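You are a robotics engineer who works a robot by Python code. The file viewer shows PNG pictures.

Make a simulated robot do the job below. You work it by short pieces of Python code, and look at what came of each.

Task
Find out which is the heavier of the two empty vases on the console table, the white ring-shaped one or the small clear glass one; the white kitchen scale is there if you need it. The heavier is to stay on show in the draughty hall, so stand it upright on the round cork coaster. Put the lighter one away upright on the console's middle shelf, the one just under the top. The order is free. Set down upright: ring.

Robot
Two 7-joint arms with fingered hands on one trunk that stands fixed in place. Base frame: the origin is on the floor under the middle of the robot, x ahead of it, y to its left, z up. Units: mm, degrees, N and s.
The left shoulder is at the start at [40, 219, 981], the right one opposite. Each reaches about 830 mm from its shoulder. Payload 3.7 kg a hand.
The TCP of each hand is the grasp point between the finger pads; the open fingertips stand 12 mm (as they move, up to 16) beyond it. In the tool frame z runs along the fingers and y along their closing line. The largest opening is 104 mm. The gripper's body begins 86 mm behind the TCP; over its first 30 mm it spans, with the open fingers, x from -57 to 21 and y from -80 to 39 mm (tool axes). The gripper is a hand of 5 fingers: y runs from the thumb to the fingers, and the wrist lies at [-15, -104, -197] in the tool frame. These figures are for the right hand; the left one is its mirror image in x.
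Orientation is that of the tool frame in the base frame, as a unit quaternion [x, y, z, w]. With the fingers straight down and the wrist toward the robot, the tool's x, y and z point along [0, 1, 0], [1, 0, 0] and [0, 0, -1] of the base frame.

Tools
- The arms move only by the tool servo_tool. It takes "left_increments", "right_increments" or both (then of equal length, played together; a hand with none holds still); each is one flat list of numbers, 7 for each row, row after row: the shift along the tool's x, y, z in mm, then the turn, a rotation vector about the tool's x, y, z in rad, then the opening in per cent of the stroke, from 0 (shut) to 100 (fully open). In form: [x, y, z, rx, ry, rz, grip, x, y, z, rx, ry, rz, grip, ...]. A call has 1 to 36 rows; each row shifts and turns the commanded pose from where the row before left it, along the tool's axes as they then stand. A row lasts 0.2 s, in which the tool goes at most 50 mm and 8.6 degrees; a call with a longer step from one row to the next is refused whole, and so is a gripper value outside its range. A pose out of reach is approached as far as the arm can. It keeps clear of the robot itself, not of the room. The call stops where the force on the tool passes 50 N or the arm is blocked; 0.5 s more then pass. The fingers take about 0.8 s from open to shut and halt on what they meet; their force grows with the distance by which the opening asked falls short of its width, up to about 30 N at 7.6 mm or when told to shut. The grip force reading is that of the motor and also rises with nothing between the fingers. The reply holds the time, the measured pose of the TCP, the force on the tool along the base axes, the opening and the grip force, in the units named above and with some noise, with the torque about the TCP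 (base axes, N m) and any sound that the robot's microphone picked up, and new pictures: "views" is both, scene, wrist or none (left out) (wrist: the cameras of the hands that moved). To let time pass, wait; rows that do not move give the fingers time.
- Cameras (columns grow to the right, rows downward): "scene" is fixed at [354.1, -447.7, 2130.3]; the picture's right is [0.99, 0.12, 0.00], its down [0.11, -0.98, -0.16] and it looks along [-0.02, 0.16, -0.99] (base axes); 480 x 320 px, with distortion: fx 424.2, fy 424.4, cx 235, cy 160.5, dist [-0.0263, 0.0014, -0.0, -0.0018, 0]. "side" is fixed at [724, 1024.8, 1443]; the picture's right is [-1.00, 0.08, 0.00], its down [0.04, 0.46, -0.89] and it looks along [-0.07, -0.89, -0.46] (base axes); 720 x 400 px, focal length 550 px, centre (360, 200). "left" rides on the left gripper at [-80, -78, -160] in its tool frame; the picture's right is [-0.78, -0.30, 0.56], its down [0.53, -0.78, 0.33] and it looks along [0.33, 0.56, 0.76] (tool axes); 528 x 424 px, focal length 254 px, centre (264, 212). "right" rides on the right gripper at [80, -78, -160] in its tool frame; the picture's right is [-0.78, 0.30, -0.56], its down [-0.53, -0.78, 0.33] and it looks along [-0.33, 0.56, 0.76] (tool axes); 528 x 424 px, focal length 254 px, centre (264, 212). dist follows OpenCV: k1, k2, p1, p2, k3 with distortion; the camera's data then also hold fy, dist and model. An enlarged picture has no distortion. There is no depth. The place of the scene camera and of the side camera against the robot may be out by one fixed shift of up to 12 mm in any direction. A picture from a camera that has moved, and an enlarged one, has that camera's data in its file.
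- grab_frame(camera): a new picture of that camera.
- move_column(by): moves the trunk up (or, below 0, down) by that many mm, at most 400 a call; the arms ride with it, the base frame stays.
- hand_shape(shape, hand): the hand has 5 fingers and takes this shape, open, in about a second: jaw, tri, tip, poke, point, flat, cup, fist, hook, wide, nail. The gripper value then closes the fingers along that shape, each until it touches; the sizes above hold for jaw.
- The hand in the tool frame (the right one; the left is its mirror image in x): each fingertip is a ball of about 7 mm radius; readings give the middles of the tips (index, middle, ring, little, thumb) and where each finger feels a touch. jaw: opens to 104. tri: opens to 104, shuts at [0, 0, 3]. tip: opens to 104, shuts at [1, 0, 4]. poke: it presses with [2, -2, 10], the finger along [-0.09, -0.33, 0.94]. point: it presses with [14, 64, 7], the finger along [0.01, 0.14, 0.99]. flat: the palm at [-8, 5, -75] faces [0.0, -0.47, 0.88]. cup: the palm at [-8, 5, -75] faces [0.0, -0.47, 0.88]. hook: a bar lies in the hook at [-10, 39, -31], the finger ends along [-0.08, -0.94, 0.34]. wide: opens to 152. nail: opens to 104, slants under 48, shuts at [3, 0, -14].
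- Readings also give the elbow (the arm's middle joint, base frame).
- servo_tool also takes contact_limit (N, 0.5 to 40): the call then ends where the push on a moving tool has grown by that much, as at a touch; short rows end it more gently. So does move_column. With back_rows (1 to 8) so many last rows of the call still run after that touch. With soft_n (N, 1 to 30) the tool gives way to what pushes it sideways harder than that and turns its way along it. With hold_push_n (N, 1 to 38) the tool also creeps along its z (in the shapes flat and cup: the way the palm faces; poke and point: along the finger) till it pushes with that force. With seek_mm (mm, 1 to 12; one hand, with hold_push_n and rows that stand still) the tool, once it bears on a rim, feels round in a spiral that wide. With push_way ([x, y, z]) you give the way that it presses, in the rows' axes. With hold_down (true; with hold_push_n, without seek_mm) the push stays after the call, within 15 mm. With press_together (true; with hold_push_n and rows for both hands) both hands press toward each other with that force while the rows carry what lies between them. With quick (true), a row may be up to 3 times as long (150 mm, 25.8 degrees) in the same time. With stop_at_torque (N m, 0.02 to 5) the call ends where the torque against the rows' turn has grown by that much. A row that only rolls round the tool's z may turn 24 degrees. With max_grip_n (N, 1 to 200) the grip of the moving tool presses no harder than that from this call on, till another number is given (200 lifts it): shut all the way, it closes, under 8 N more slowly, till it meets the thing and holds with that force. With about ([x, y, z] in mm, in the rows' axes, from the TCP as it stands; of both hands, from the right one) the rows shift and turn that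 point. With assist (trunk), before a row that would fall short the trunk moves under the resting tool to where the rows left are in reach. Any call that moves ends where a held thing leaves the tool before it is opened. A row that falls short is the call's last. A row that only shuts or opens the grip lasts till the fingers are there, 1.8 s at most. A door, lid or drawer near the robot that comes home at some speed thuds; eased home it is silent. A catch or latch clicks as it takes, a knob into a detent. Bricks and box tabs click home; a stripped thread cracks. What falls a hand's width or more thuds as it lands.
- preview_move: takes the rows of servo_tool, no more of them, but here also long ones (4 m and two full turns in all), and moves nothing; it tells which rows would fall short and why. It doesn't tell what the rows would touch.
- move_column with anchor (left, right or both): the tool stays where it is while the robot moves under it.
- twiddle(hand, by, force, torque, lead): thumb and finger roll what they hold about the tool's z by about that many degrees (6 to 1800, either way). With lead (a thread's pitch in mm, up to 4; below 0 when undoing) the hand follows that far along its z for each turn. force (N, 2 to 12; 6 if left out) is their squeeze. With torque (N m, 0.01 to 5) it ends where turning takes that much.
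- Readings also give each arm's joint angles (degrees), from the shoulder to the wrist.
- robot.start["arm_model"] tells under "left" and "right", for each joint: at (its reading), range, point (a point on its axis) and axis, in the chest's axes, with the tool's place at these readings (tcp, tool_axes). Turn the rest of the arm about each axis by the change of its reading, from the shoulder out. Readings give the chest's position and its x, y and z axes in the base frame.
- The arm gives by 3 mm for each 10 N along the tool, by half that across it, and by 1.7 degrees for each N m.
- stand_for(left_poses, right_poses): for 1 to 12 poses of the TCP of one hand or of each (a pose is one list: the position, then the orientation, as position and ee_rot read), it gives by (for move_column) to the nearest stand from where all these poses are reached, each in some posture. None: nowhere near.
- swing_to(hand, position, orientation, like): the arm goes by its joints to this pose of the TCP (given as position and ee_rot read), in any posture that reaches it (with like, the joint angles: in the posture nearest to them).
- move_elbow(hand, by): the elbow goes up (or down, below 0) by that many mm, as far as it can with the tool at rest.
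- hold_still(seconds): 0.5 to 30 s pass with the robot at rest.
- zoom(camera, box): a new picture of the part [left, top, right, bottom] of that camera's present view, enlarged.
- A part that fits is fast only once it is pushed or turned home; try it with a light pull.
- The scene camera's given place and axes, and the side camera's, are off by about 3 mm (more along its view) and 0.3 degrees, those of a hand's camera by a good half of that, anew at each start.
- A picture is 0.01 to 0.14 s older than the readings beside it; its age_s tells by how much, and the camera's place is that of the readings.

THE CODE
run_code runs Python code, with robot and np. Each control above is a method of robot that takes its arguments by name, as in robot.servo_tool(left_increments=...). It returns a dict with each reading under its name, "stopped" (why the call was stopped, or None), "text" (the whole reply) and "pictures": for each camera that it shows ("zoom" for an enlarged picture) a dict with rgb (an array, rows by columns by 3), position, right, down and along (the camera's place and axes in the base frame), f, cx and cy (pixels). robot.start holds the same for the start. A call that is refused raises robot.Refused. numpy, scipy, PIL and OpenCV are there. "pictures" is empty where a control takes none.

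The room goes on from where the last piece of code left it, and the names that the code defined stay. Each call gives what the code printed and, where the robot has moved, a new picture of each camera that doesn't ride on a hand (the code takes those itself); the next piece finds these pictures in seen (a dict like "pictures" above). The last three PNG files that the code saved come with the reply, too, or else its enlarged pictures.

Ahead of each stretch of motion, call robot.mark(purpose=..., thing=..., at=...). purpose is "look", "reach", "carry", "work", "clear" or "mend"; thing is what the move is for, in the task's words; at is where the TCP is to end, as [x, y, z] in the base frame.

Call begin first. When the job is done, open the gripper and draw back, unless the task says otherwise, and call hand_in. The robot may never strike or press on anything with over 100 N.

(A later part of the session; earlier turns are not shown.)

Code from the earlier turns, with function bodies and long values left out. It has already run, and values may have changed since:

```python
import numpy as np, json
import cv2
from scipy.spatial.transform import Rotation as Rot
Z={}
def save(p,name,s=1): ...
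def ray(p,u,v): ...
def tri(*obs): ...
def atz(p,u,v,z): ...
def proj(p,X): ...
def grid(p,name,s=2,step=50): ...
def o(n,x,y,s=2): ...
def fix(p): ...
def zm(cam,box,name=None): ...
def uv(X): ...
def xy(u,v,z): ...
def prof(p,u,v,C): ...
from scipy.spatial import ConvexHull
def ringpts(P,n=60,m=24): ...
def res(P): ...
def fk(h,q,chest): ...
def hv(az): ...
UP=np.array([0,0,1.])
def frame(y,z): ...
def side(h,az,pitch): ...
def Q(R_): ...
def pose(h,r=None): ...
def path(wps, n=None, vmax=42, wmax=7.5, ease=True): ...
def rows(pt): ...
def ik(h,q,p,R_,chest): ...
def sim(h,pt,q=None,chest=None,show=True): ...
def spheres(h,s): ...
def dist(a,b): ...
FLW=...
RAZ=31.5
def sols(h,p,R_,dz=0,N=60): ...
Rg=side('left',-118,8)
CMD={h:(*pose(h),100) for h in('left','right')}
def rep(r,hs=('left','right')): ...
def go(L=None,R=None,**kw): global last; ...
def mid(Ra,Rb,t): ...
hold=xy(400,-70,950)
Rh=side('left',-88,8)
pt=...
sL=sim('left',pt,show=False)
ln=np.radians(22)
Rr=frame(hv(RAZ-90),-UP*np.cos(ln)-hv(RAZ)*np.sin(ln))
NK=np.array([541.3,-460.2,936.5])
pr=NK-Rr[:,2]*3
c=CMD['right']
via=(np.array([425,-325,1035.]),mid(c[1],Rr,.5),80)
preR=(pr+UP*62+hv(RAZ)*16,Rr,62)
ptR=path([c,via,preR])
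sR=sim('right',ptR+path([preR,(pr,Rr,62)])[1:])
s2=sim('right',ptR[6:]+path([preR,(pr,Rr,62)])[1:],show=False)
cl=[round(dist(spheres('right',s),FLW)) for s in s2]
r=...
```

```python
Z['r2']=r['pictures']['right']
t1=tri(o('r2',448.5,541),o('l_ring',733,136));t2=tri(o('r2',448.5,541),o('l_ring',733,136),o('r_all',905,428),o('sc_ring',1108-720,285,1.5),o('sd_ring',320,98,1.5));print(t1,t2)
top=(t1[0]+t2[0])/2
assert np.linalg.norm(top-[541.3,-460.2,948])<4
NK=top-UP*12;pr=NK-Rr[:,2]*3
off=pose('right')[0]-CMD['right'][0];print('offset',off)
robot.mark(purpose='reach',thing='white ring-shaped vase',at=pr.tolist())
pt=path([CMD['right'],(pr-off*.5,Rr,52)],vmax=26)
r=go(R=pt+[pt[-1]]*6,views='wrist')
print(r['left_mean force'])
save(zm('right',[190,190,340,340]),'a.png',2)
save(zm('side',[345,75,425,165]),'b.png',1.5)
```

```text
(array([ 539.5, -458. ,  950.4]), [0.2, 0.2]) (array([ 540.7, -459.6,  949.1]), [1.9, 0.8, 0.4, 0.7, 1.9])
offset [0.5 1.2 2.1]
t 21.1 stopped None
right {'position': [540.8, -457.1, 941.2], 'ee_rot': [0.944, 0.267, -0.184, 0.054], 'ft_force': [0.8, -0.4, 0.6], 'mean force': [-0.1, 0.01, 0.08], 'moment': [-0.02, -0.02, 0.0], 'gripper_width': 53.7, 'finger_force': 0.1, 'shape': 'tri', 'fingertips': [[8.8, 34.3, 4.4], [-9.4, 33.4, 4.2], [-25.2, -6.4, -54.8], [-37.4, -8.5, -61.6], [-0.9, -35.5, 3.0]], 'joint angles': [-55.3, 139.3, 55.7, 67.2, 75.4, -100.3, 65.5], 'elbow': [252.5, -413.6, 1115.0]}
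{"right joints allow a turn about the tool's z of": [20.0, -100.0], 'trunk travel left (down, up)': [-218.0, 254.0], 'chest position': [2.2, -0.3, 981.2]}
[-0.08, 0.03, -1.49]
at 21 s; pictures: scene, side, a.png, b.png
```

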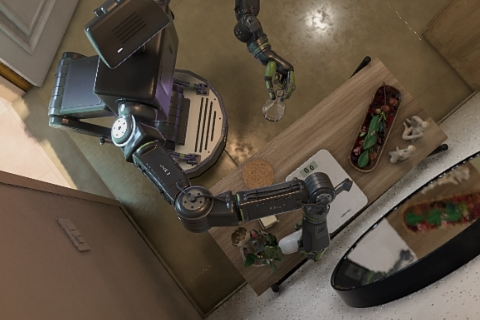

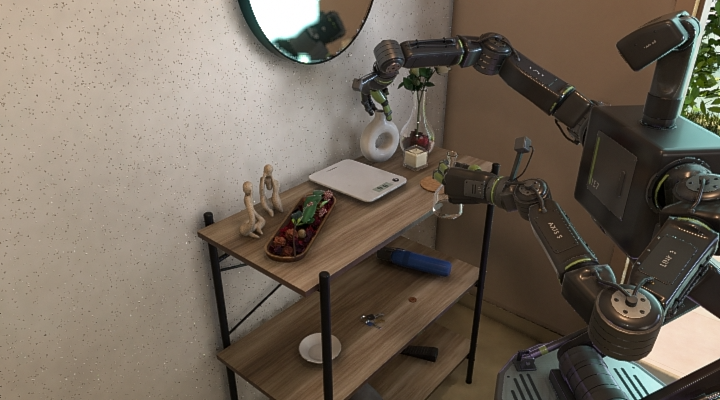

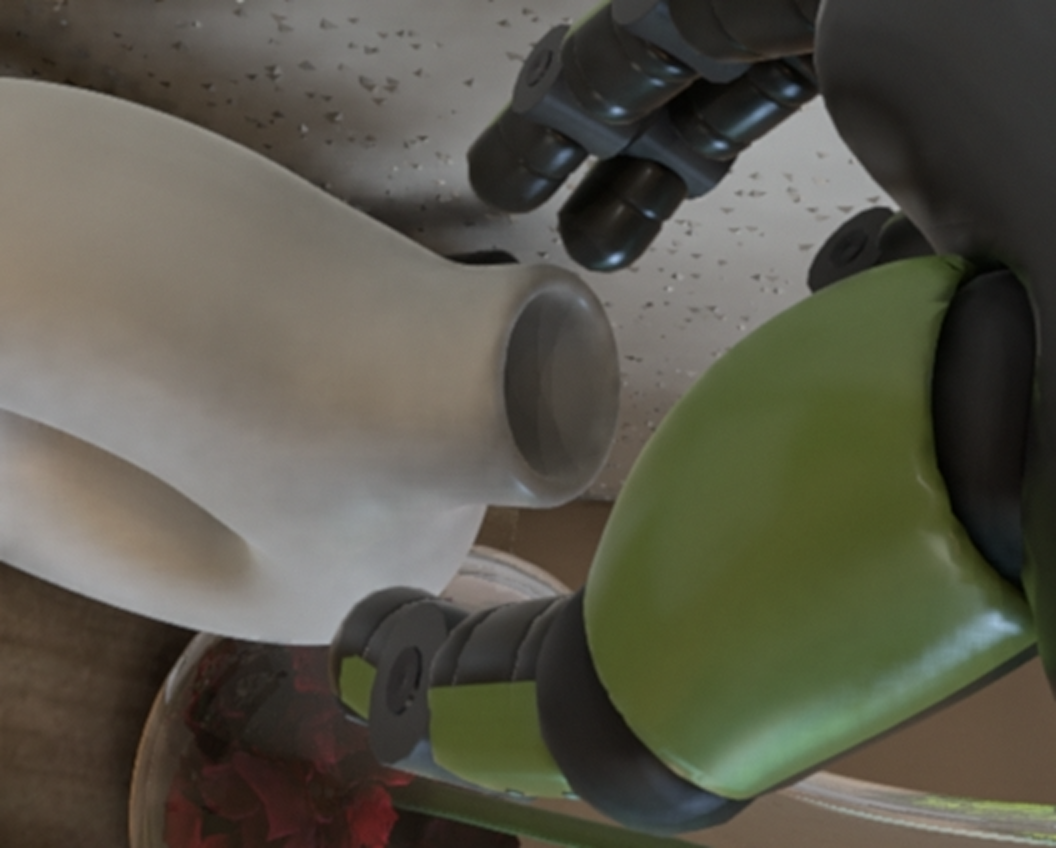

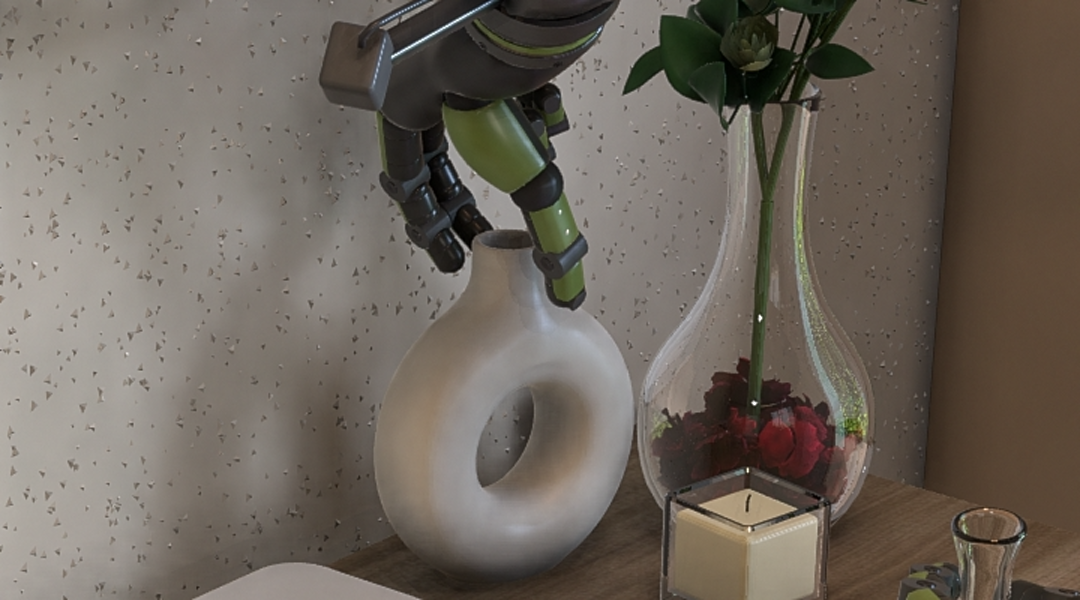

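```python
c=CMD['right']
p2=c[0]+Rr[:,1]*1.5-UP*0.7
r=go(R=[c,(p2,Rr,42),(p2,Rr,0)],max_grip_n=26)
save(zm('right',[190,190,340,340]),'a.png',2)
save(zm('scene',[170,170,350,290]),'b.png',2)
```

```text
t 23.0 stopped None
right {'position': [541.8, -457.9, 940.9], 'ee_rot': [0.944, 0.267, -0.184, 0.054], 'ft_force': [0.0, 0.0, 0.0], 'moment': [0.02, -0.05, 0.01], 'gripper_width': 20.1, 'finger_force': 25.8, 'shape': 'tri', 'fingertips': [[7.4, 18.6, 4.2], [-8.7, 17.9, 4.2], [-25.3, -7.6, -60.1], [-36.8, -8.6, -66.0], [1.4, -19.3, 3.2]], 'touch': [[7.2, 13.9, 5.2], [-8.2, 14.8, 2.8], None, None, [-0.4, -15.5, 3.2]], 'joint angles': [-55.6, 139.4, 55.7, 66.7, 75.4, -99.9, 65.3], 'elbow': [253.7, -412.9, 1115.1]}
{"right joints allow a turn about the tool's z of": [20.0, -100.0], 'trunk travel left (down, up)': [-218.0, 254.0], 'chest position': [2.2, -0.3, 981.2]}
at 23 s; pictures: scene, side, a.png, b.png
```

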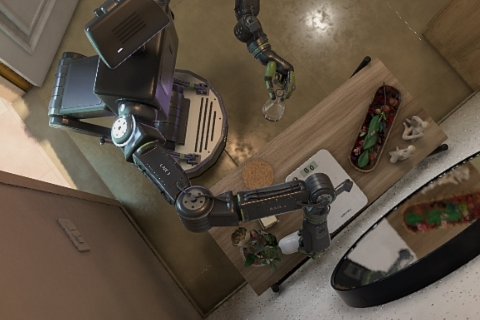

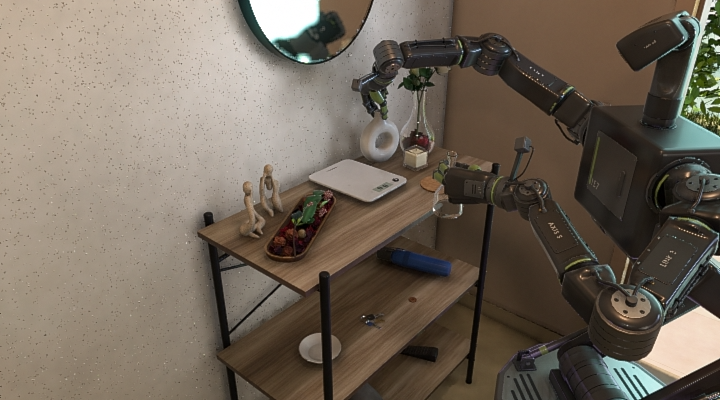

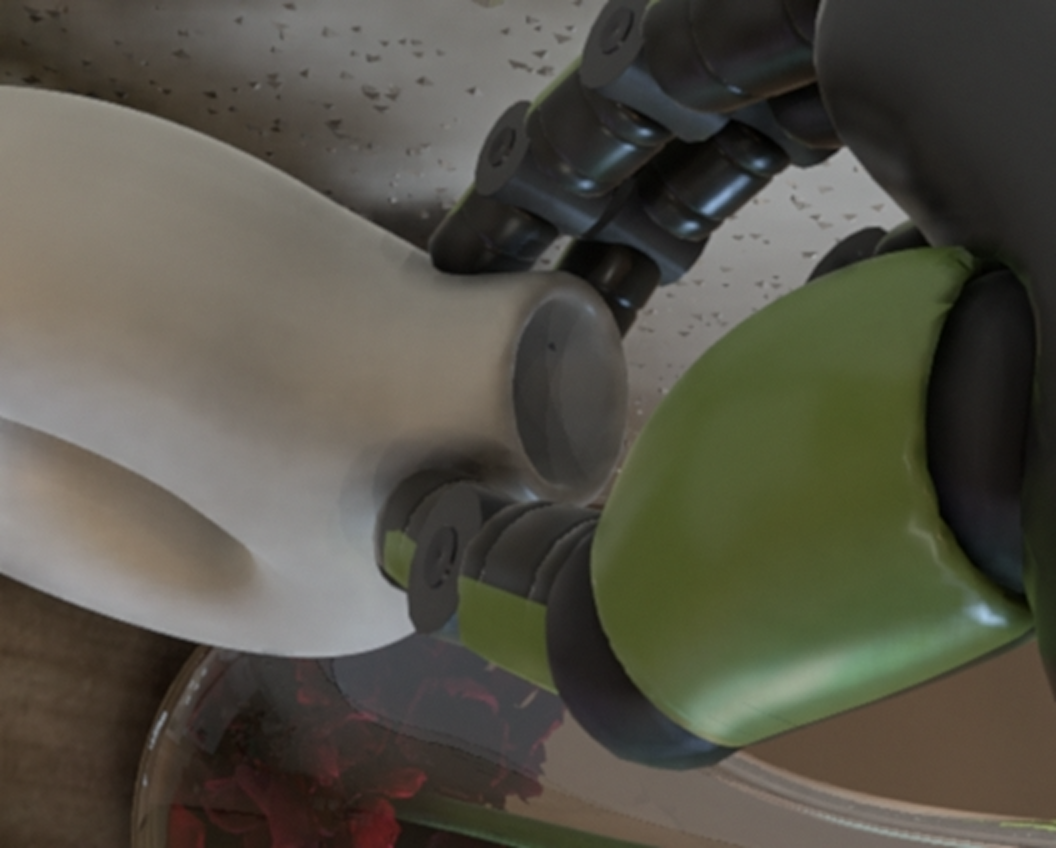

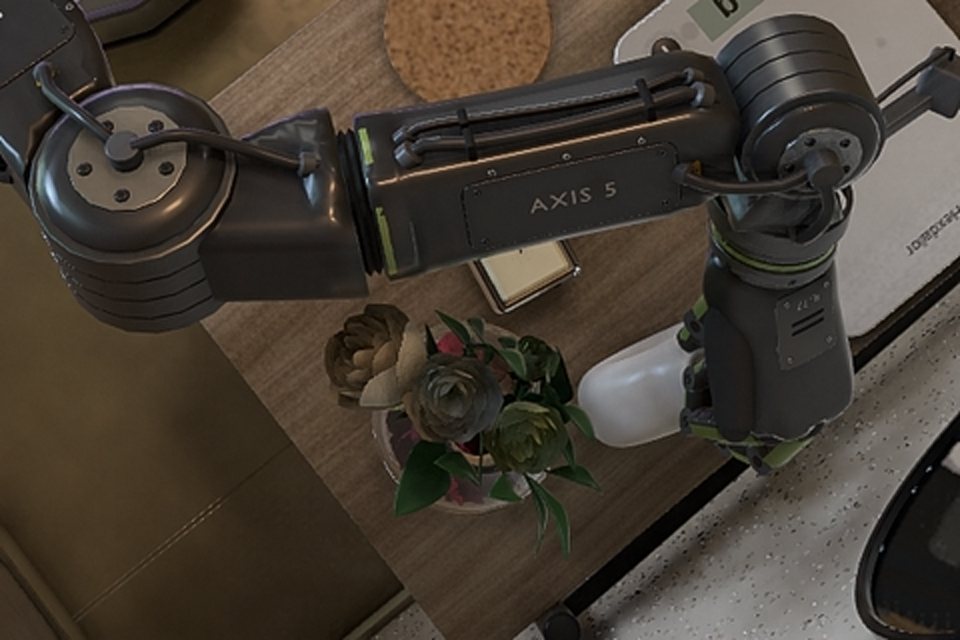

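```python
c=CMD['right'];RZ=940.9-798
Rr2=Rot.from_euler('z',5,degrees=True).as_matrix()@Rr
up1=np.array([558,-385,1014.])
pt=path([c,(c[0]+UP*12+hv(RAZ)*3,Rr,0),(c[0]+UP*45+hv(RAZ)*14+hv(RAZ+90)*12,Rr,0),(up1,Rr2,0)],vmax=26)
s2=sim('right',pt);print([round(dist(spheres('right',s),FLW)) for s in s2])
pv=robot.preview_move(right_increments=rows(pt));print(pv['text'])
assert pv.get('every row is in reach') is not None or 'every row is in reach' in pv
robot.mark(purpose='carry',thing='white ring-shaped vase',at=up1.tolist())
r=go(R=pt)
if not r['stopped']:
    last=r=robot.hold_still(seconds=2);rep(r)
save(zm('right',[130,150,370,343]),'a.png',2)
save(zm('side',[320,50,440,190]),'b.png',1.5)
```

```text
0 tcp [ 542. -460.  939.] el [ 254. -414. 1114.] wr [ 538. -340. 1127.] q [-56. 139.  55.  67.  76. -99.  65.] err 0
1 tcp [ 544. -459.  949.] el [ 256. -410. 1117.] wr [ 540. -338. 1137.] q [ -55.  140.   56.   65.   76. -100.   64.] err 0
2 tcp [ 546. -452.  969.] el [ 260. -402. 1122.] wr [ 542. -332. 1158.] q [ -55.  141.   58.   63.   75. -102.   62.] err 0
3 tcp [ 548. -441.  985.] el [ 264. -394. 1126.] wr [ 544. -321. 1174.] q [ -55.  143.   60.   61.   75. -104.   61.] err 0
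4 tcp [ 550. -427.  998.] el [ 267. -388. 1129.] wr [ 543. -306. 1186.] q [ -55.  144.   63.   60.   74. -106.   59.] err 0
5 tcp [ 554. -408. 1008.] el [ 274. -381. 1126.] wr [ 543. -288. 1196.] q [ -57.  146.   68.   60.   71. -108.   58.] err 0
6 tcp [ 556. -393. 1012.] el [ 282. -376. 1118.] wr [ 544. -273. 1201.] q [ -59.  146.   75.   59.   67. -112.   57.] err 0
7 tcp [ 558. -385. 1014.] el [ 287. -374. 1110.] wr [ 544. -265. 1203.] q [ -62.  147.   80.   59.   63. -114.   57.] err 0
[11, 15, 27, 34, 44, 49, 45, 40]
right hand would fall short: row 7 (row 7: joint 2, 6 at its end (1 is at the shoulder); short by 9.0 mm and 1.0 degrees; another posture of the arm reaches the last pose; with assist the robot looks for a place from which the rows are in reach)
right fingertips at the last pose, as now bent (base frame): [[573.0, -395.0, 1009.0], [561.0, -404.0, 1016.0], [553.0, -378.0, 1081.0], [546.0, -382.0, 1090.0], [546.0, -369.0, 1013.0]]
Traceback (most recent call last):
  File "code23", line 8, in <module>
    assert pv.get('every row is in reach') is not None or 'every row is in reach' in pv
           ^^^^^^^^^^^^^^^^^^^^^^^^^^^^^^^^^^^^^^^^^^^^^^^^^^^^^^^^^^^^^^^^^^^^^^^^^^^^
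AssertionError
at 23 s; pictures: scene, side
```

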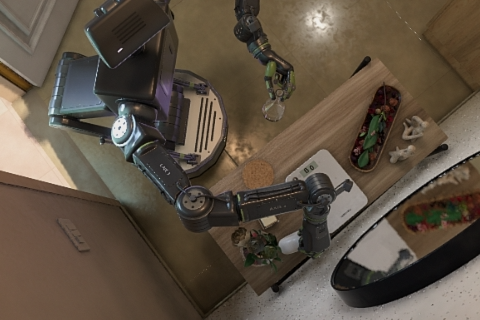

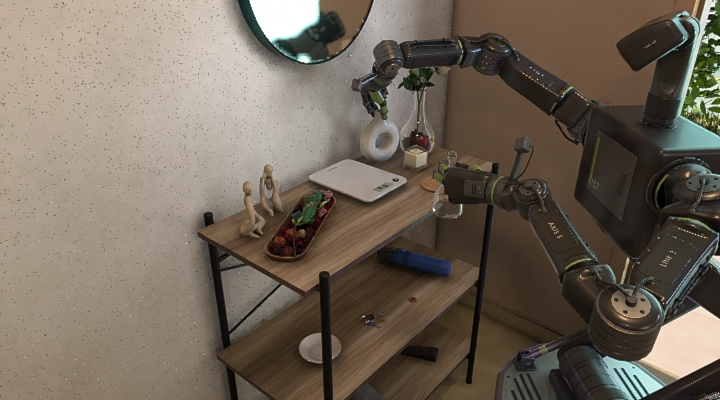

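```python
def yaw(R_,a): return Rot.from_euler('z',a,degrees=True).as_matrix()@R_
print('candle',[atz(*o('sc_scale',x,y),858) for x,y in [(245,456),(301,552),(203,610),(142,513)]])
CO=np.array([404,-276.5,0.])
for y1,y2 in((0,0),(8,13.5),(14,30)):
    up1=np.array([532,-385,997.])
    w=[c,(c[0]+UP*12+hv(RAZ)*3,Rr,0),(c[0]+UP*42+hv(RAZ)*10+hv(RAZ+90)*14,Rr,0),(up1,yaw(Rr,y1),0)]
    pt=path(w,vmax=26);pt2=path([pt[-1],(np.array([480,-310,997.]),yaw(Rr,(y1+y2)/2),0),(CO+UP*975,yaw(Rr,y2),0),(CO+UP*946,yaw(Rr,y2),0)],vmax=34)
    s2=sim('right',pt+pt2[1:],show=False);print(y1,y2,[round(dist(spheres('right',s),FLW)) for s in s2],[round(dist(spheres('right',s),spheres('left',sL[-1]))) for s in s2])
    print([(int(s[0][1]),int(s[0][5])) for s in s2],s2[-1][1][3])
    print(robot.preview_move(right_increments=rows(pt+pt2[1:]))['text'][:300])
```

```text
candle [array([ 450.1, -372.4,  858. ]), array([ 478.4, -410.6,  858. ]), array([ 438.9, -440.2,  858. ]), array([ 408.3, -402. ,  858. ])]
0 0 [11, 15, 25, 29, 34, 45, 51, 55, 60, 69, 76, 84, 91, 102, 104, 103, 94] [275, 278, 282, 282, 276, 267, 258, 253, 245, 227, 204, 186, 168, 145, 130, 115, 106]
[(138, -99), (139, -100), (140, -102), (142, -104), (143, -106), (144, -108), (144, -110), (145, -110), (145, -112), (146, -113), (147, -114), (147, -115), (146, -114), (146, -114), (145, -114), (143, -114), (143, -114)] [ 230.7 -393.3 1168.3]
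right hand would fall short: row 10 (row 10: joint 2, 6 at its end (1 is at the shoulder); short by 18.0 mm and 0.0 degrees; another posture of the arm reaches the last pose; with assist the robot looks for a place from which the rows are in reach)
right fingertips at the last pose, as now bent (bas
8 13.5 [11, 15, 25, 29, 34, 45, 52, 55, 60, 72, 80, 87, 94, 103, 106, 106, 101] [275, 278, 282, 282, 276, 267, 255, 247, 235, 211, 190, 173, 152, 133, 119, 103, 93]
[(138, -99), (139, -100), (140, -102), (141, -104), (142, -104), (142, -105), (142, -106), (142, -106), (142, -107), (143, -109), (143, -110), (144, -110), (143, -110), (142, -110), (141, -110), (140, -109), (140, -109)] [ 216.3 -406.4 1169.5]
every row is in reach
right fingertips at the last pose, as now bent (base frame): [[421.0, -284.0, 941.0], [410.0, -295.0, 947.0], [399.0, -271.0, 1012.0], [392.0, -276.0, 1022.0], [390.0, -262.0, 944.0]]
14 30 [11, 15, 25, 29, 35, 45, 53, 57, 61, 71, 80, 89, 99, 107, 111, 102, 97] [275, 278, 282, 282, 276, 261, 245, 236, 223, 197, 176, 159, 142, 130, 122, 106, 96]
[(138, -99), (139, -100), (140, -102), (141, -103), (141, -103), (140, -103), (140, -103), (140, -103), (140, -103), (140, -105), (140, -105), (139, -106), (138, -106), (136, -106), (135, -106), (134, -105), (134, -105)] [ 202.5 -432.3 1153.1]
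every row is in reach
right fingertips at the last pose, as now bent (base frame): [[423.0, -279.0, 941.0], [415.0, -293.0, 947.0], [398.0, -273.0, 1012.0], [393.0, -279.0, 1022.0], [387.0, -267.0, 944.0]]
at 23 s; pictures: scene, side
```

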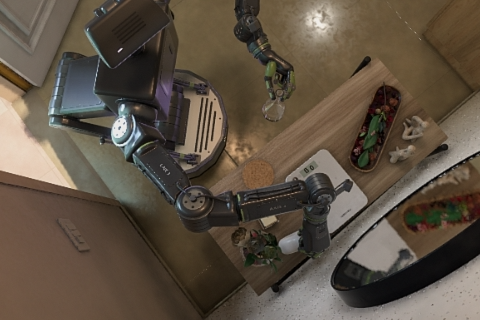

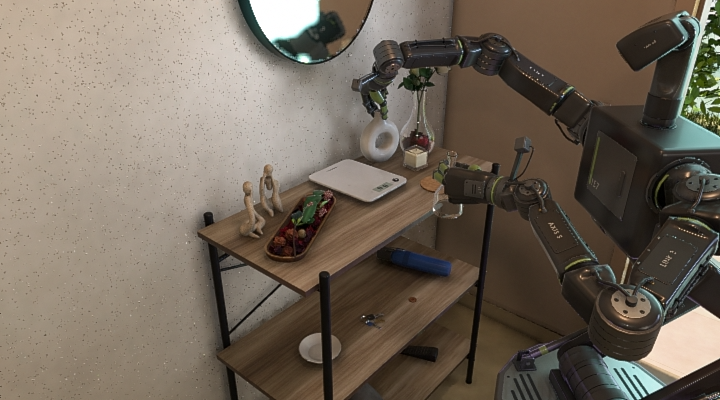

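```python
def ok(**k):
    pv=robot.preview_move(**k)
    g=pv['text'].startswith('every row is in reach')
    if not g: print(pv['text'])
    return g
up1=np.array([533,-380,999.])
pt=path([c,(c[0]+UP*12+hv(RAZ)*3,Rr,0),(c[0]+UP*42+hv(RAZ)*10+hv(RAZ+90)*14,Rr,0),(up1,yaw(Rr,11),0)],vmax=26)
assert ok(right_increments=rows(pt))
robot.mark(purpose='carry',thing='white ring-shaped vase',at=up1.tolist())
r=go(R=pt)
if not r['stopped']:
    last=r=robot.hold_still(seconds=2);rep(r)
save(zm('right',[130,150,370,343]),'a.png',2)
save(zm('side',[320,50,440,190]),'b.png',1.5)
```

```text
t 24.9 stopped None
right {'position': [533.4, -377.9, 1002.8], 'ee_rot': [0.915, 0.356, -0.179, 0.071], 'ft_force': [0.1, 0.1, -1.6], 'moment': [0.01, 0.01, 0.0], 'gripper_width': 19.9, 'finger_force': 25.3, 'shape': 'tri', 'fingertips': [[9.2, 17.4, 4.2], [-8.7, 17.9, 4.2], [-25.2, -3.8, -66.0], [-37.2, -5.2, -69.7], [1.4, -19.3, 3.2]], 'touch': [[7.6, 13.9, 4.3], [-8.4, 14.1, 3.4], None, None, [0.6, -14.9, 2.8]], 'joint angles': [-49.1, 143.6, 60.8, 73.9, 78.6, -105.0, 62.6], 'elbow': [247.3, -395.2, 1146.8]}
{"right joints allow a turn about the tool's z of": [10.0, -100.0], 'trunk travel left (down, up)': [-218.0, 254.0], 'chest position': [2.1, -0.5, 980.2]}
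t 26.9 stopped None
left {'position': [432.0, -60.4, 951.0], 'ee_rot': [0.524, 0.542, -0.455, 0.473], 'ft_force': [-0.3, -0.4, -0.8], 'mean force': [0.05, 0.0, -1.5], 'moment': [0.01, 0.02, 0.03], 'gripper_width': 11.2, 'finger_force': 15.9, 'shape': 'tri', 'fingertips': [[-8.6, 10.7, 3.6], [8.5, 12.1, 4.1], [25.1, -4.8, -66.2], [36.6, -5.5, -69.6], [-0.1, -14.6, 3.1]], 'touch': [[-7.0, 6.9, 1.8], [8.6, 8.2, 4.4], None, None, [-0.7, -9.3, 2.0]], 'joint angles': [70.6, 41.9, -72.5, 130.7, 18.1, -39.5, 146.7], 'elbow': [277.6, 416.0, 905.0]}
right {'position': [533.4, -378.2, 1002.5], 'ee_rot': [0.915, 0.355, -0.179, 0.071], 'ft_force': [-0.6, 0.2, -2.3], 'mean force': [-0.11, 0.07, -2.4], 'moment': [0.01, -0.04, 0.02], 'gripper_width': 19.9, 'finger_force': 26.2, 'shape': 'tri', 'fingertips': [[9.2, 17.4, 4.2], [-8.7, 17.9, 4.2], [-25.2, -3.8, -66.0], [-37.2, -5.2, -69.7], [-0.1, -19.1, 3.2]], 'touch': [[8.2, 14.1, 4.8], [-8.0, 14.2, 2.7], None, None, [-0.3, -15.7, 2.1]], 'joint angles': [-49.2, 143.6, 60.8, 73.9, 78.7, -105.0, 62.6], 'elbow': [247.3, -395.2, 1146.8]}
{'trunk travel left (down, up)': [-218.0, 254.0], 'chest position': [2.2, -0.5, 980.2]}
at 27 s; pictures: scene, side, a.png, b.png
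```

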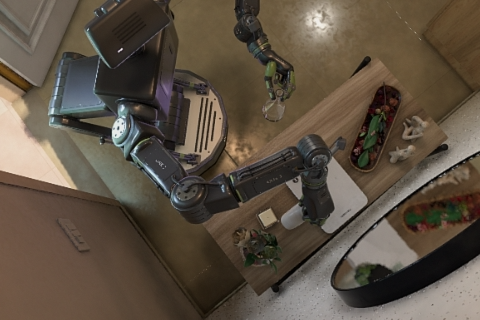

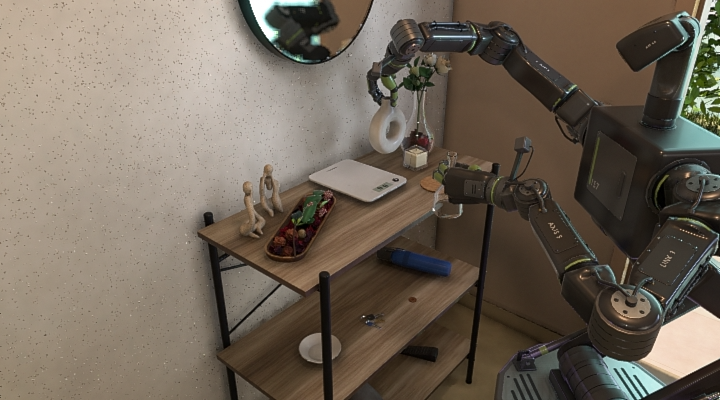

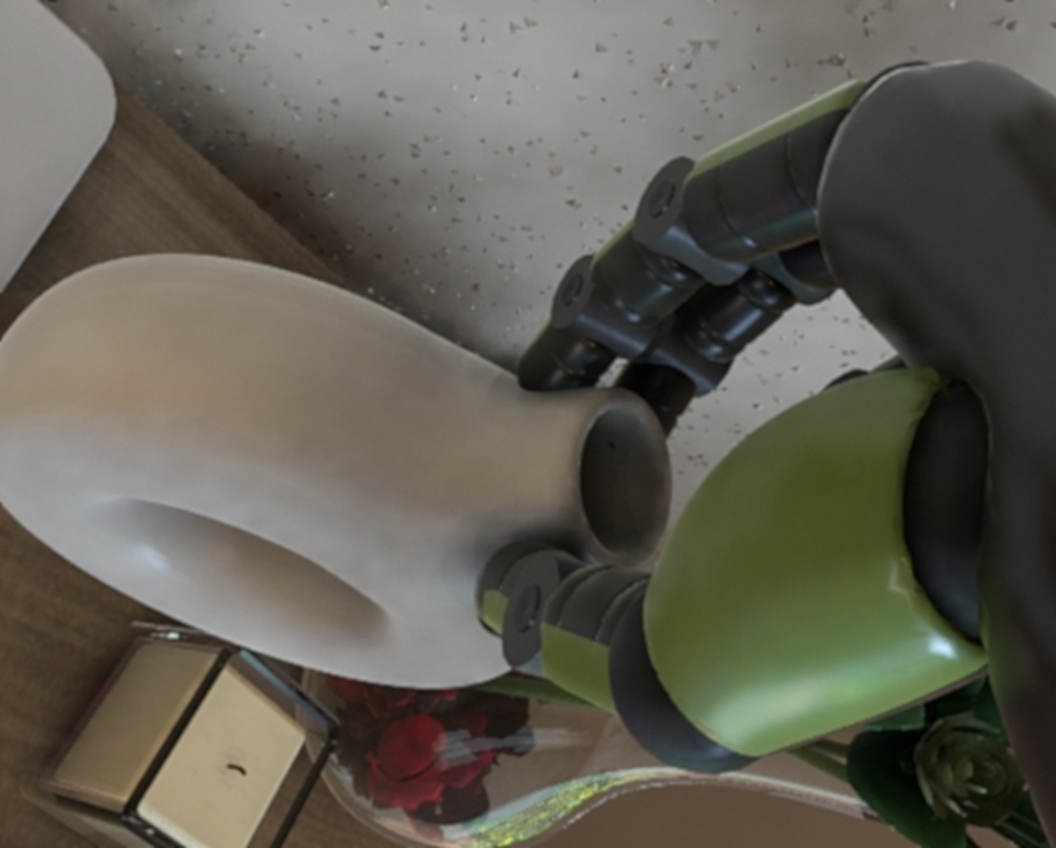

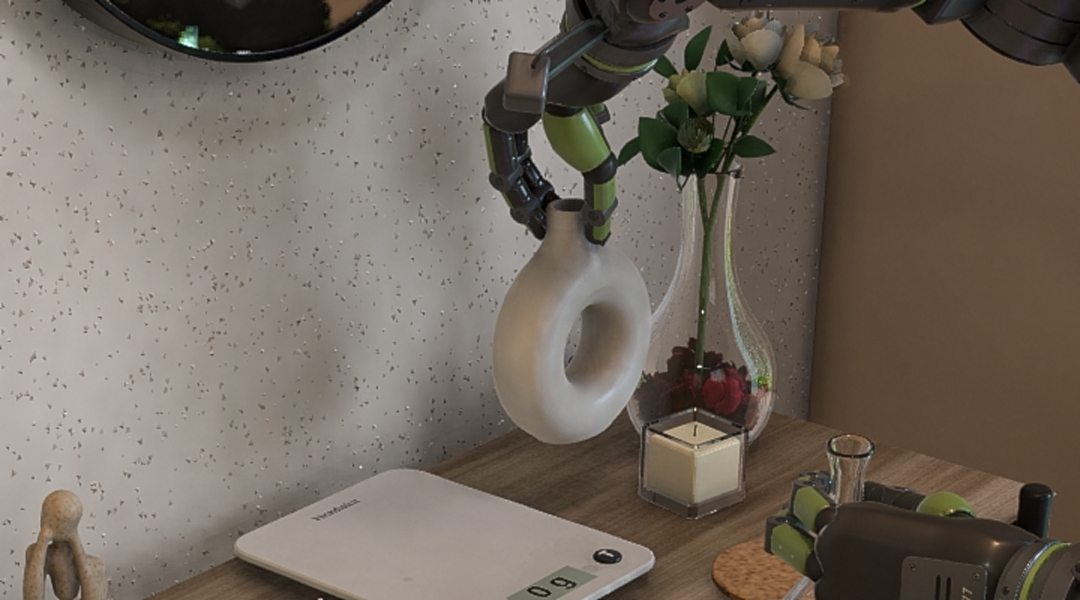

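```python
pG=np.array([541.8,-457.9,940.9]);RG=Rot.from_quat([0.944,0.267,-0.184,0.054]).as_matrix()
RP2=np.array([541.2,-459.5,858.5,np.radians(31.5),43.5,21,23])
pn,Rn=pose('right')
def carry(X,p0,R0,p1,R1): return (np.array(X)-p0)@R0@R1.T+p1
def over(p,X,s=1.5,col=(255,0,0)):
    im=cv2.resize(p['rgb'],None,fx=s,fy=s,interpolation=cv2.INTER_CUBIC)
    for Xi in X:
        q=proj(p,Xi)*s;h=ConvexHull(q);cv2.polylines(im,[q[h.vertices].round().astype(np.int32)],True,col,1)
    return im
def circ(c,r): t=np.linspace(0,6.283,40);return np.array(c)+np.stack([r*np.cos(t),r*np.sin(t),0*t],1)
X0=[ringpts(RP2),circ([540.7,-459.6,949],15.5)]
X1=[carry(X,pG,RG,pn,Rn) for X in X0]
ims=[over(Z['sd_ring'],X0),over(zm('side',[345,90,465,157]),X1)]
save(np.vstack(ims),'a.png')
save(np.hstack([over(zm('right',[100,170,340,363]),X1),over(zm('left',[290,170,410,290]),X1)]),'b.png')
pl,Rl=pose('left');pG_l=np.array([285.3,-417.8,919.5]);RG_l=Rot.from_quat([0.647,0.387,-0.563,0.338]).as_matrix()
Y0=[np.vstack([circ([285.3,-420,799],33.5),circ([285.3,-420,835],33.5)]),circ([285,-420,948],12.5)]
Y1=[carry(X,pG_l,RG_l,pl,Rl) for X in Y0]
i1=over(zm('side',[400,145,520,225]),Y1);i2=over(zm('scene',[250,85,310,125]),Y1);i3=over(zm('left',[150,210,340,375]),Y1)
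H=max(i.shape[0] for i in(i1,i2,i3))
save(np.hstack([cv2.copyMakeBorder(i,0,H-i.shape[0],0,0,0) for i in(i1[:,200:800],i2[:,50:550],i3)]),'c.png')
```

```text
at 27 s; pictures: a.png, b.png, c.png
```

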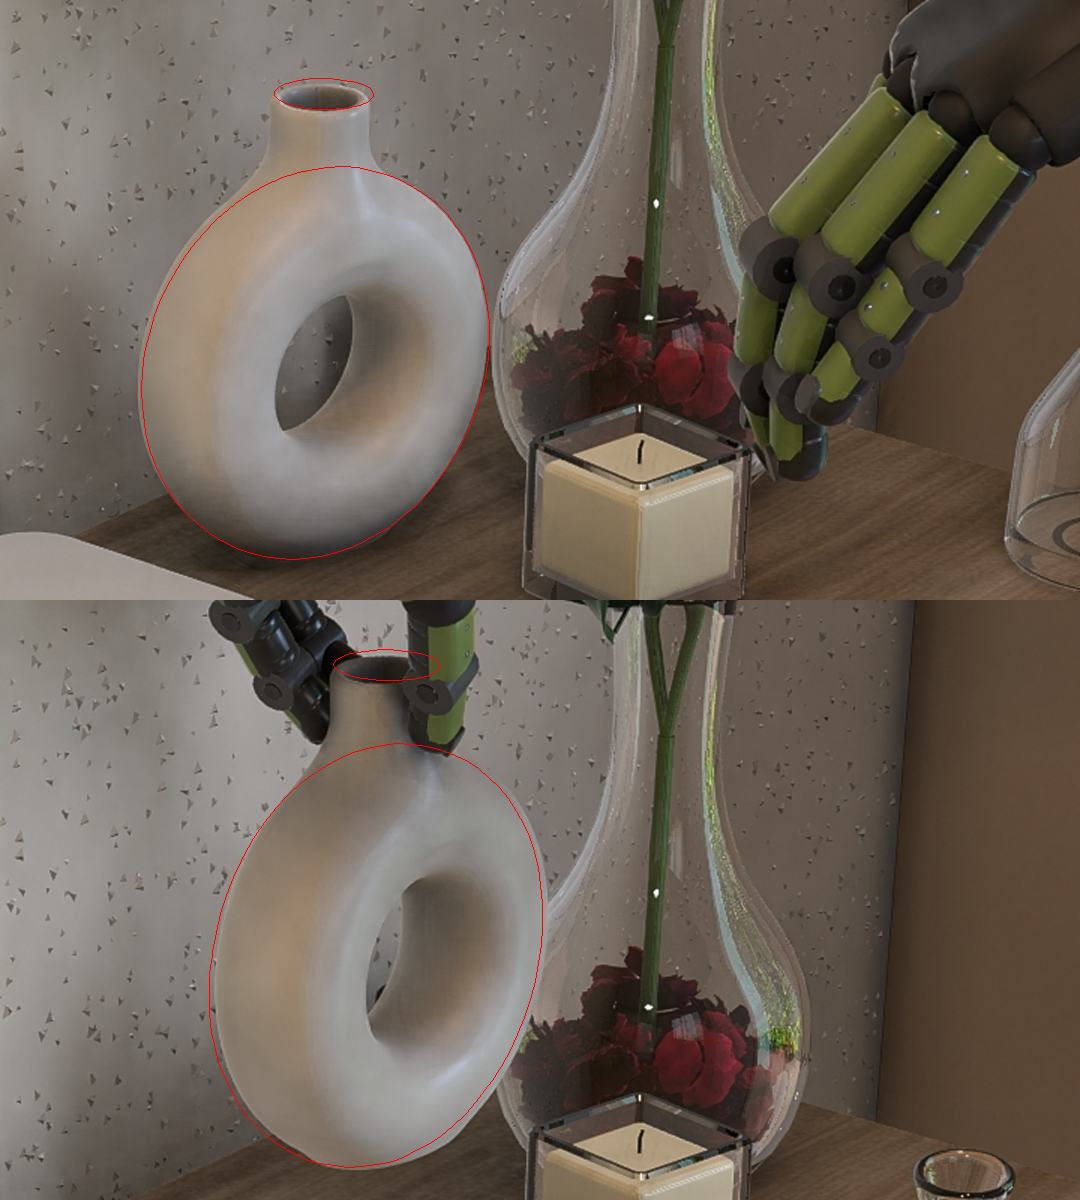

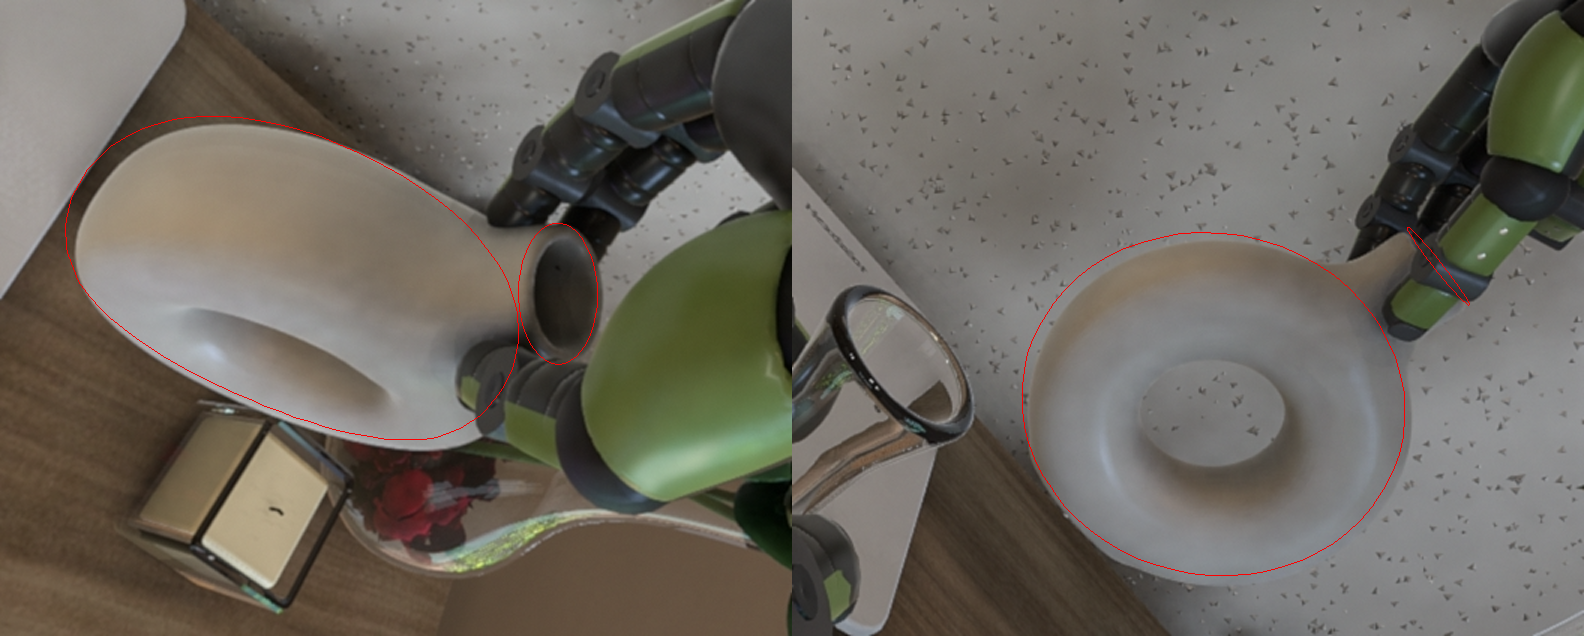

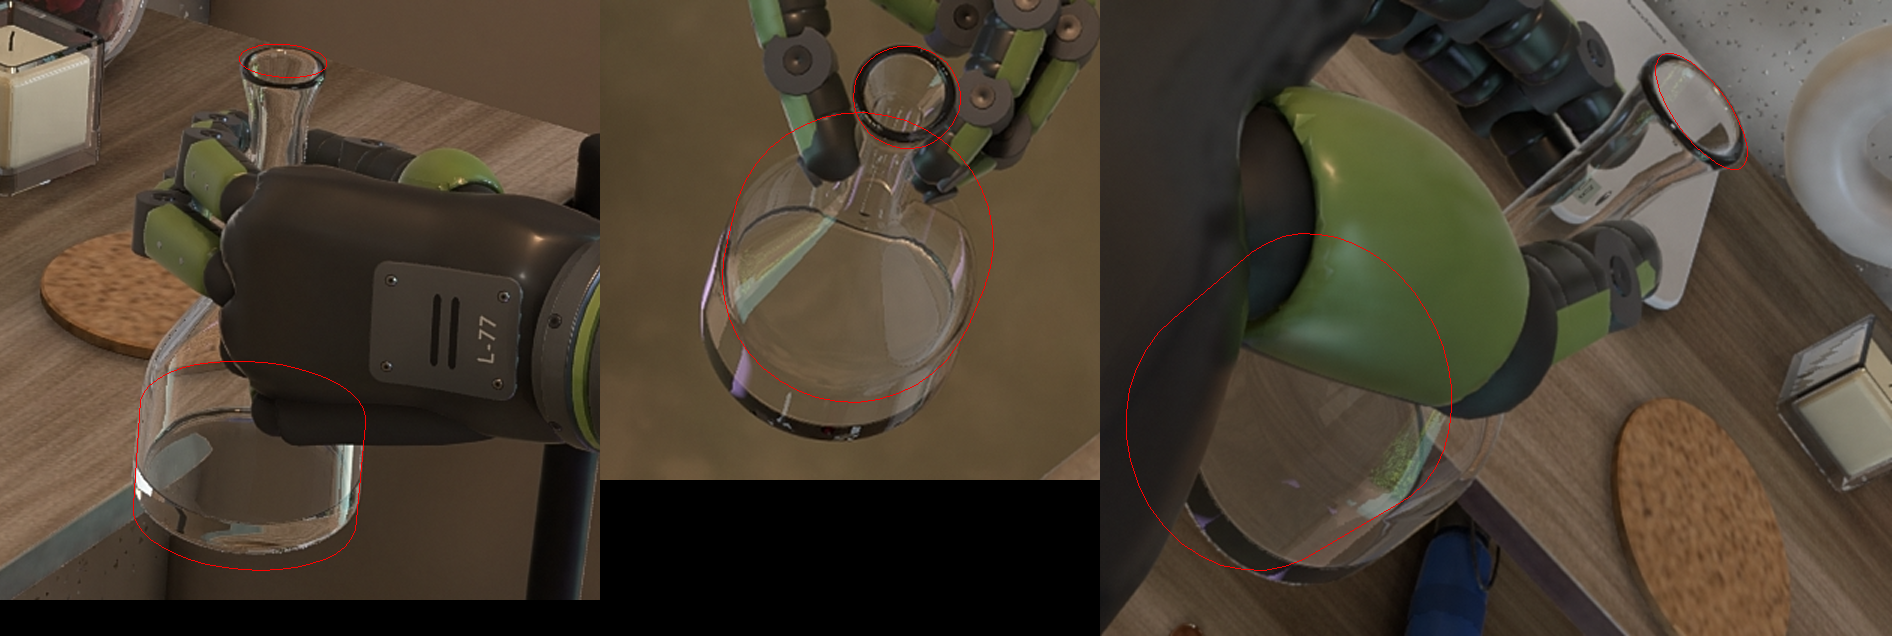

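```python
E=np.array([atz(*o('sc_scale',x,y),802.5) for x,y in [(51,245),(266,243),(158,137),(158,351),(83,168),(234,319)]])
print('coaster',E.mean(0),np.linalg.norm(E[0]-E[1]))
CO=np.array([404.3,-276.8,0])
Rc=yaw(Rr,16)
pc=CO+hv(47)*2.2+np.array([0.2,1.6,0])
c=CMD['right'];off=pose('right')[0]-c[0];print(off)
hov=pc-off*np.array([.6,.6,0])+UP*(803+RZ+10-2)
pt=path([c,(np.array([478,-312,995.]),yaw(Rr,14),0),(hov+UP*24+np.array([8,-2,0]),Rc,0),(hov,Rc,0)],vmax=32)
assert ok(right_increments=rows(pt))
robot.mark(purpose='carry',thing='white ring-shaped vase',at=(pc+UP*(803+RZ)).tolist())
r=go(R=pt,views='wrist')
pn,Rn=pose('right');X1=[carry(X,pG,RG,pn,Rn) for X in X0]+[circ(CO+UP*803,48)]
save(over(zm('side',[385,115,505,205]),X1),'a.png')
save(np.hstack([over(zm('right',[60,150,340,375]),X1),over(zm('left',[250,200,430,400]),X1)]),'b.png')
```

```text
coaster [ 404.8 -276.7  802.5] 98.78137476265452
[0.4 1.8 3.5]
t 28.9 stopped None
right {'position': [405.4, -273.3, 957.4], 'ee_rot': [0.897, 0.397, -0.176, 0.079], 'ft_force': [0.2, 0.0, -3.3], 'moment': [0.01, 0.02, 0.04], 'gripper_width': 20.3, 'finger_force': 26.0, 'shape': 'tri', 'fingertips': [[9.2, 17.4, 4.2], [-10.0, 18.1, 3.9], [-25.2, -3.8, -66.0], [-37.2, -5.2, -69.7], [-0.1, -19.1, 3.2]], 'touch': [[6.8, 13.8, 5.4], [-8.8, 13.9, 3.2], None, None, [-1.0, -14.9, 3.2]], 'joint angles': [-38.5, 141.6, 58.9, 112.8, 94.1, -108.2, 92.2], 'elbow': [205.6, -403.0, 1177.3]}
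{"right joints allow a turn about the tool's z of": [10.0, -170.0], 'trunk travel left (down, up)': [-218.0, 254.0], 'chest position': [1.6, -0.2, 980.2]}
at 29 s; pictures: scene, side, a.png, b.png
```

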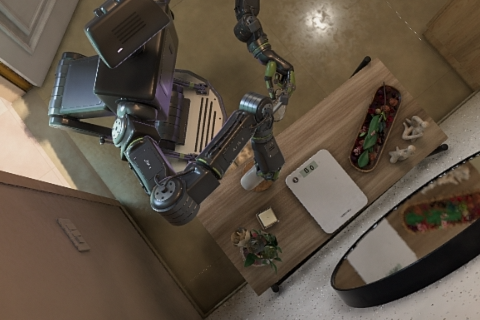

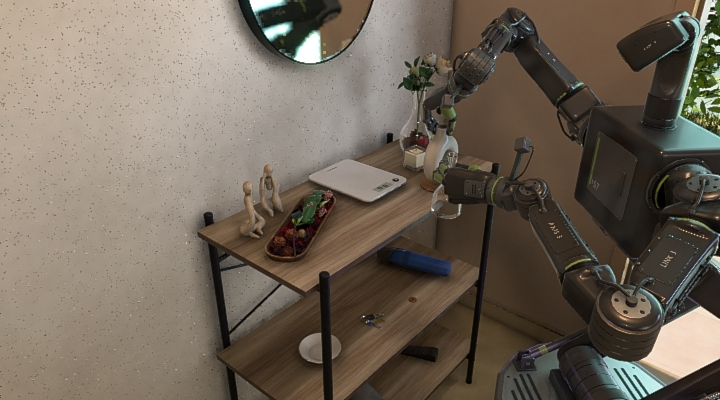

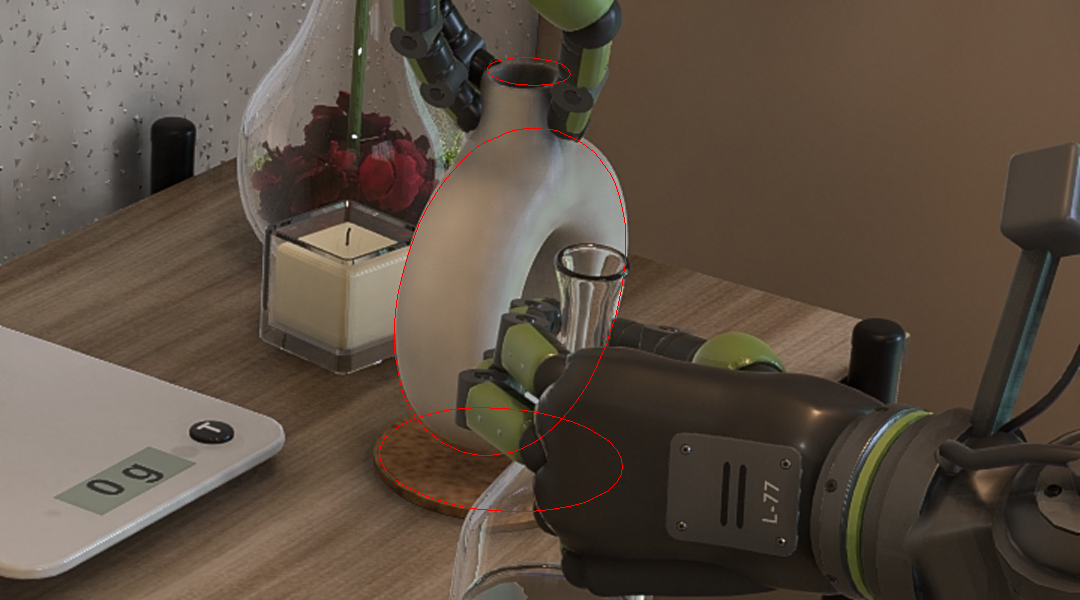

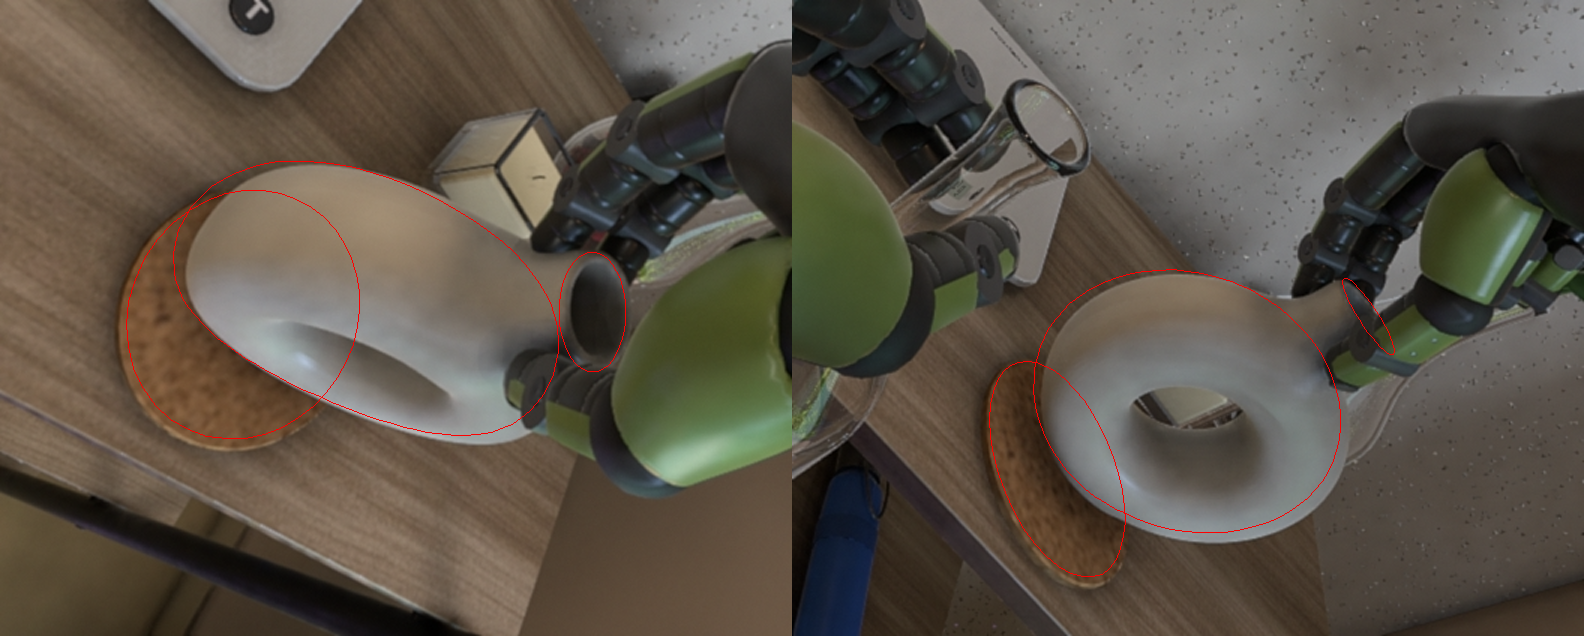

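```python
c=CMD['right']
Rc2=Rot.from_rotvec(Rc[:,1]*np.radians(1.5)).as_matrix()@Rc
p0=c[0]-hv(47)*1.0
pt=[c,(p0-UP*3,mid(Rc,Rc2,.5),0),(p0-UP*6,Rc2,0)]+[(p0-UP*(6+1.5*i),Rc2,0) for i in range(1,9)]
r=go(R=pt,contact_limit=2.5,views='wrist')
save(zm('left',[270,260,400,390]),'a.png',1.5)
```

```text
t 30.7 stopped stopped in row 7 (right hand): the force on the tool changed by as much as was asked; the commanded pose now lies on the row's line, as far along as the tool got
right {'position': [404.7, -274.7, 947.3], 'ee_rot': [0.899, 0.399, -0.166, 0.071], 'ft_force': [-1.5, 0.0, -0.8], 'moment': [0.01, -0.05, 0.03], 'gripper_width': 20.4, 'finger_force': 25.8, 'shape': 'tri', 'fingertips': [[8.9, 16.7, 3.6], [-10.0, 17.5, 2.4], [-25.2, -3.8, -66.0], [-37.2, -5.2, -69.7], [-0.1, -19.1, 3.2]], 'touch': [[6.5, 12.7, 5.2], [-9.4, 14.4, 3.2], None, None, [-1.5, -14.3, 3.7]], 'joint angles': [-38.8, 140.5, 58.4, 114.3, 93.5, -106.6, 93.8], 'elbow': [207.1, -409.1, 1176.6]}
{"right joints allow a turn about the tool's z of": [20.0, -180.0], 'trunk travel left (down, up)': [-218.0, 254.0], 'chest position': [1.6, -0.2, 980.2], 'stopped in row 7 (right hand)': "the force on the tool changed by as much as was asked; the commanded pose now lies on the row's line, as far along as the tool got"}
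at 31 s; pictures: scene, side, a.png
```

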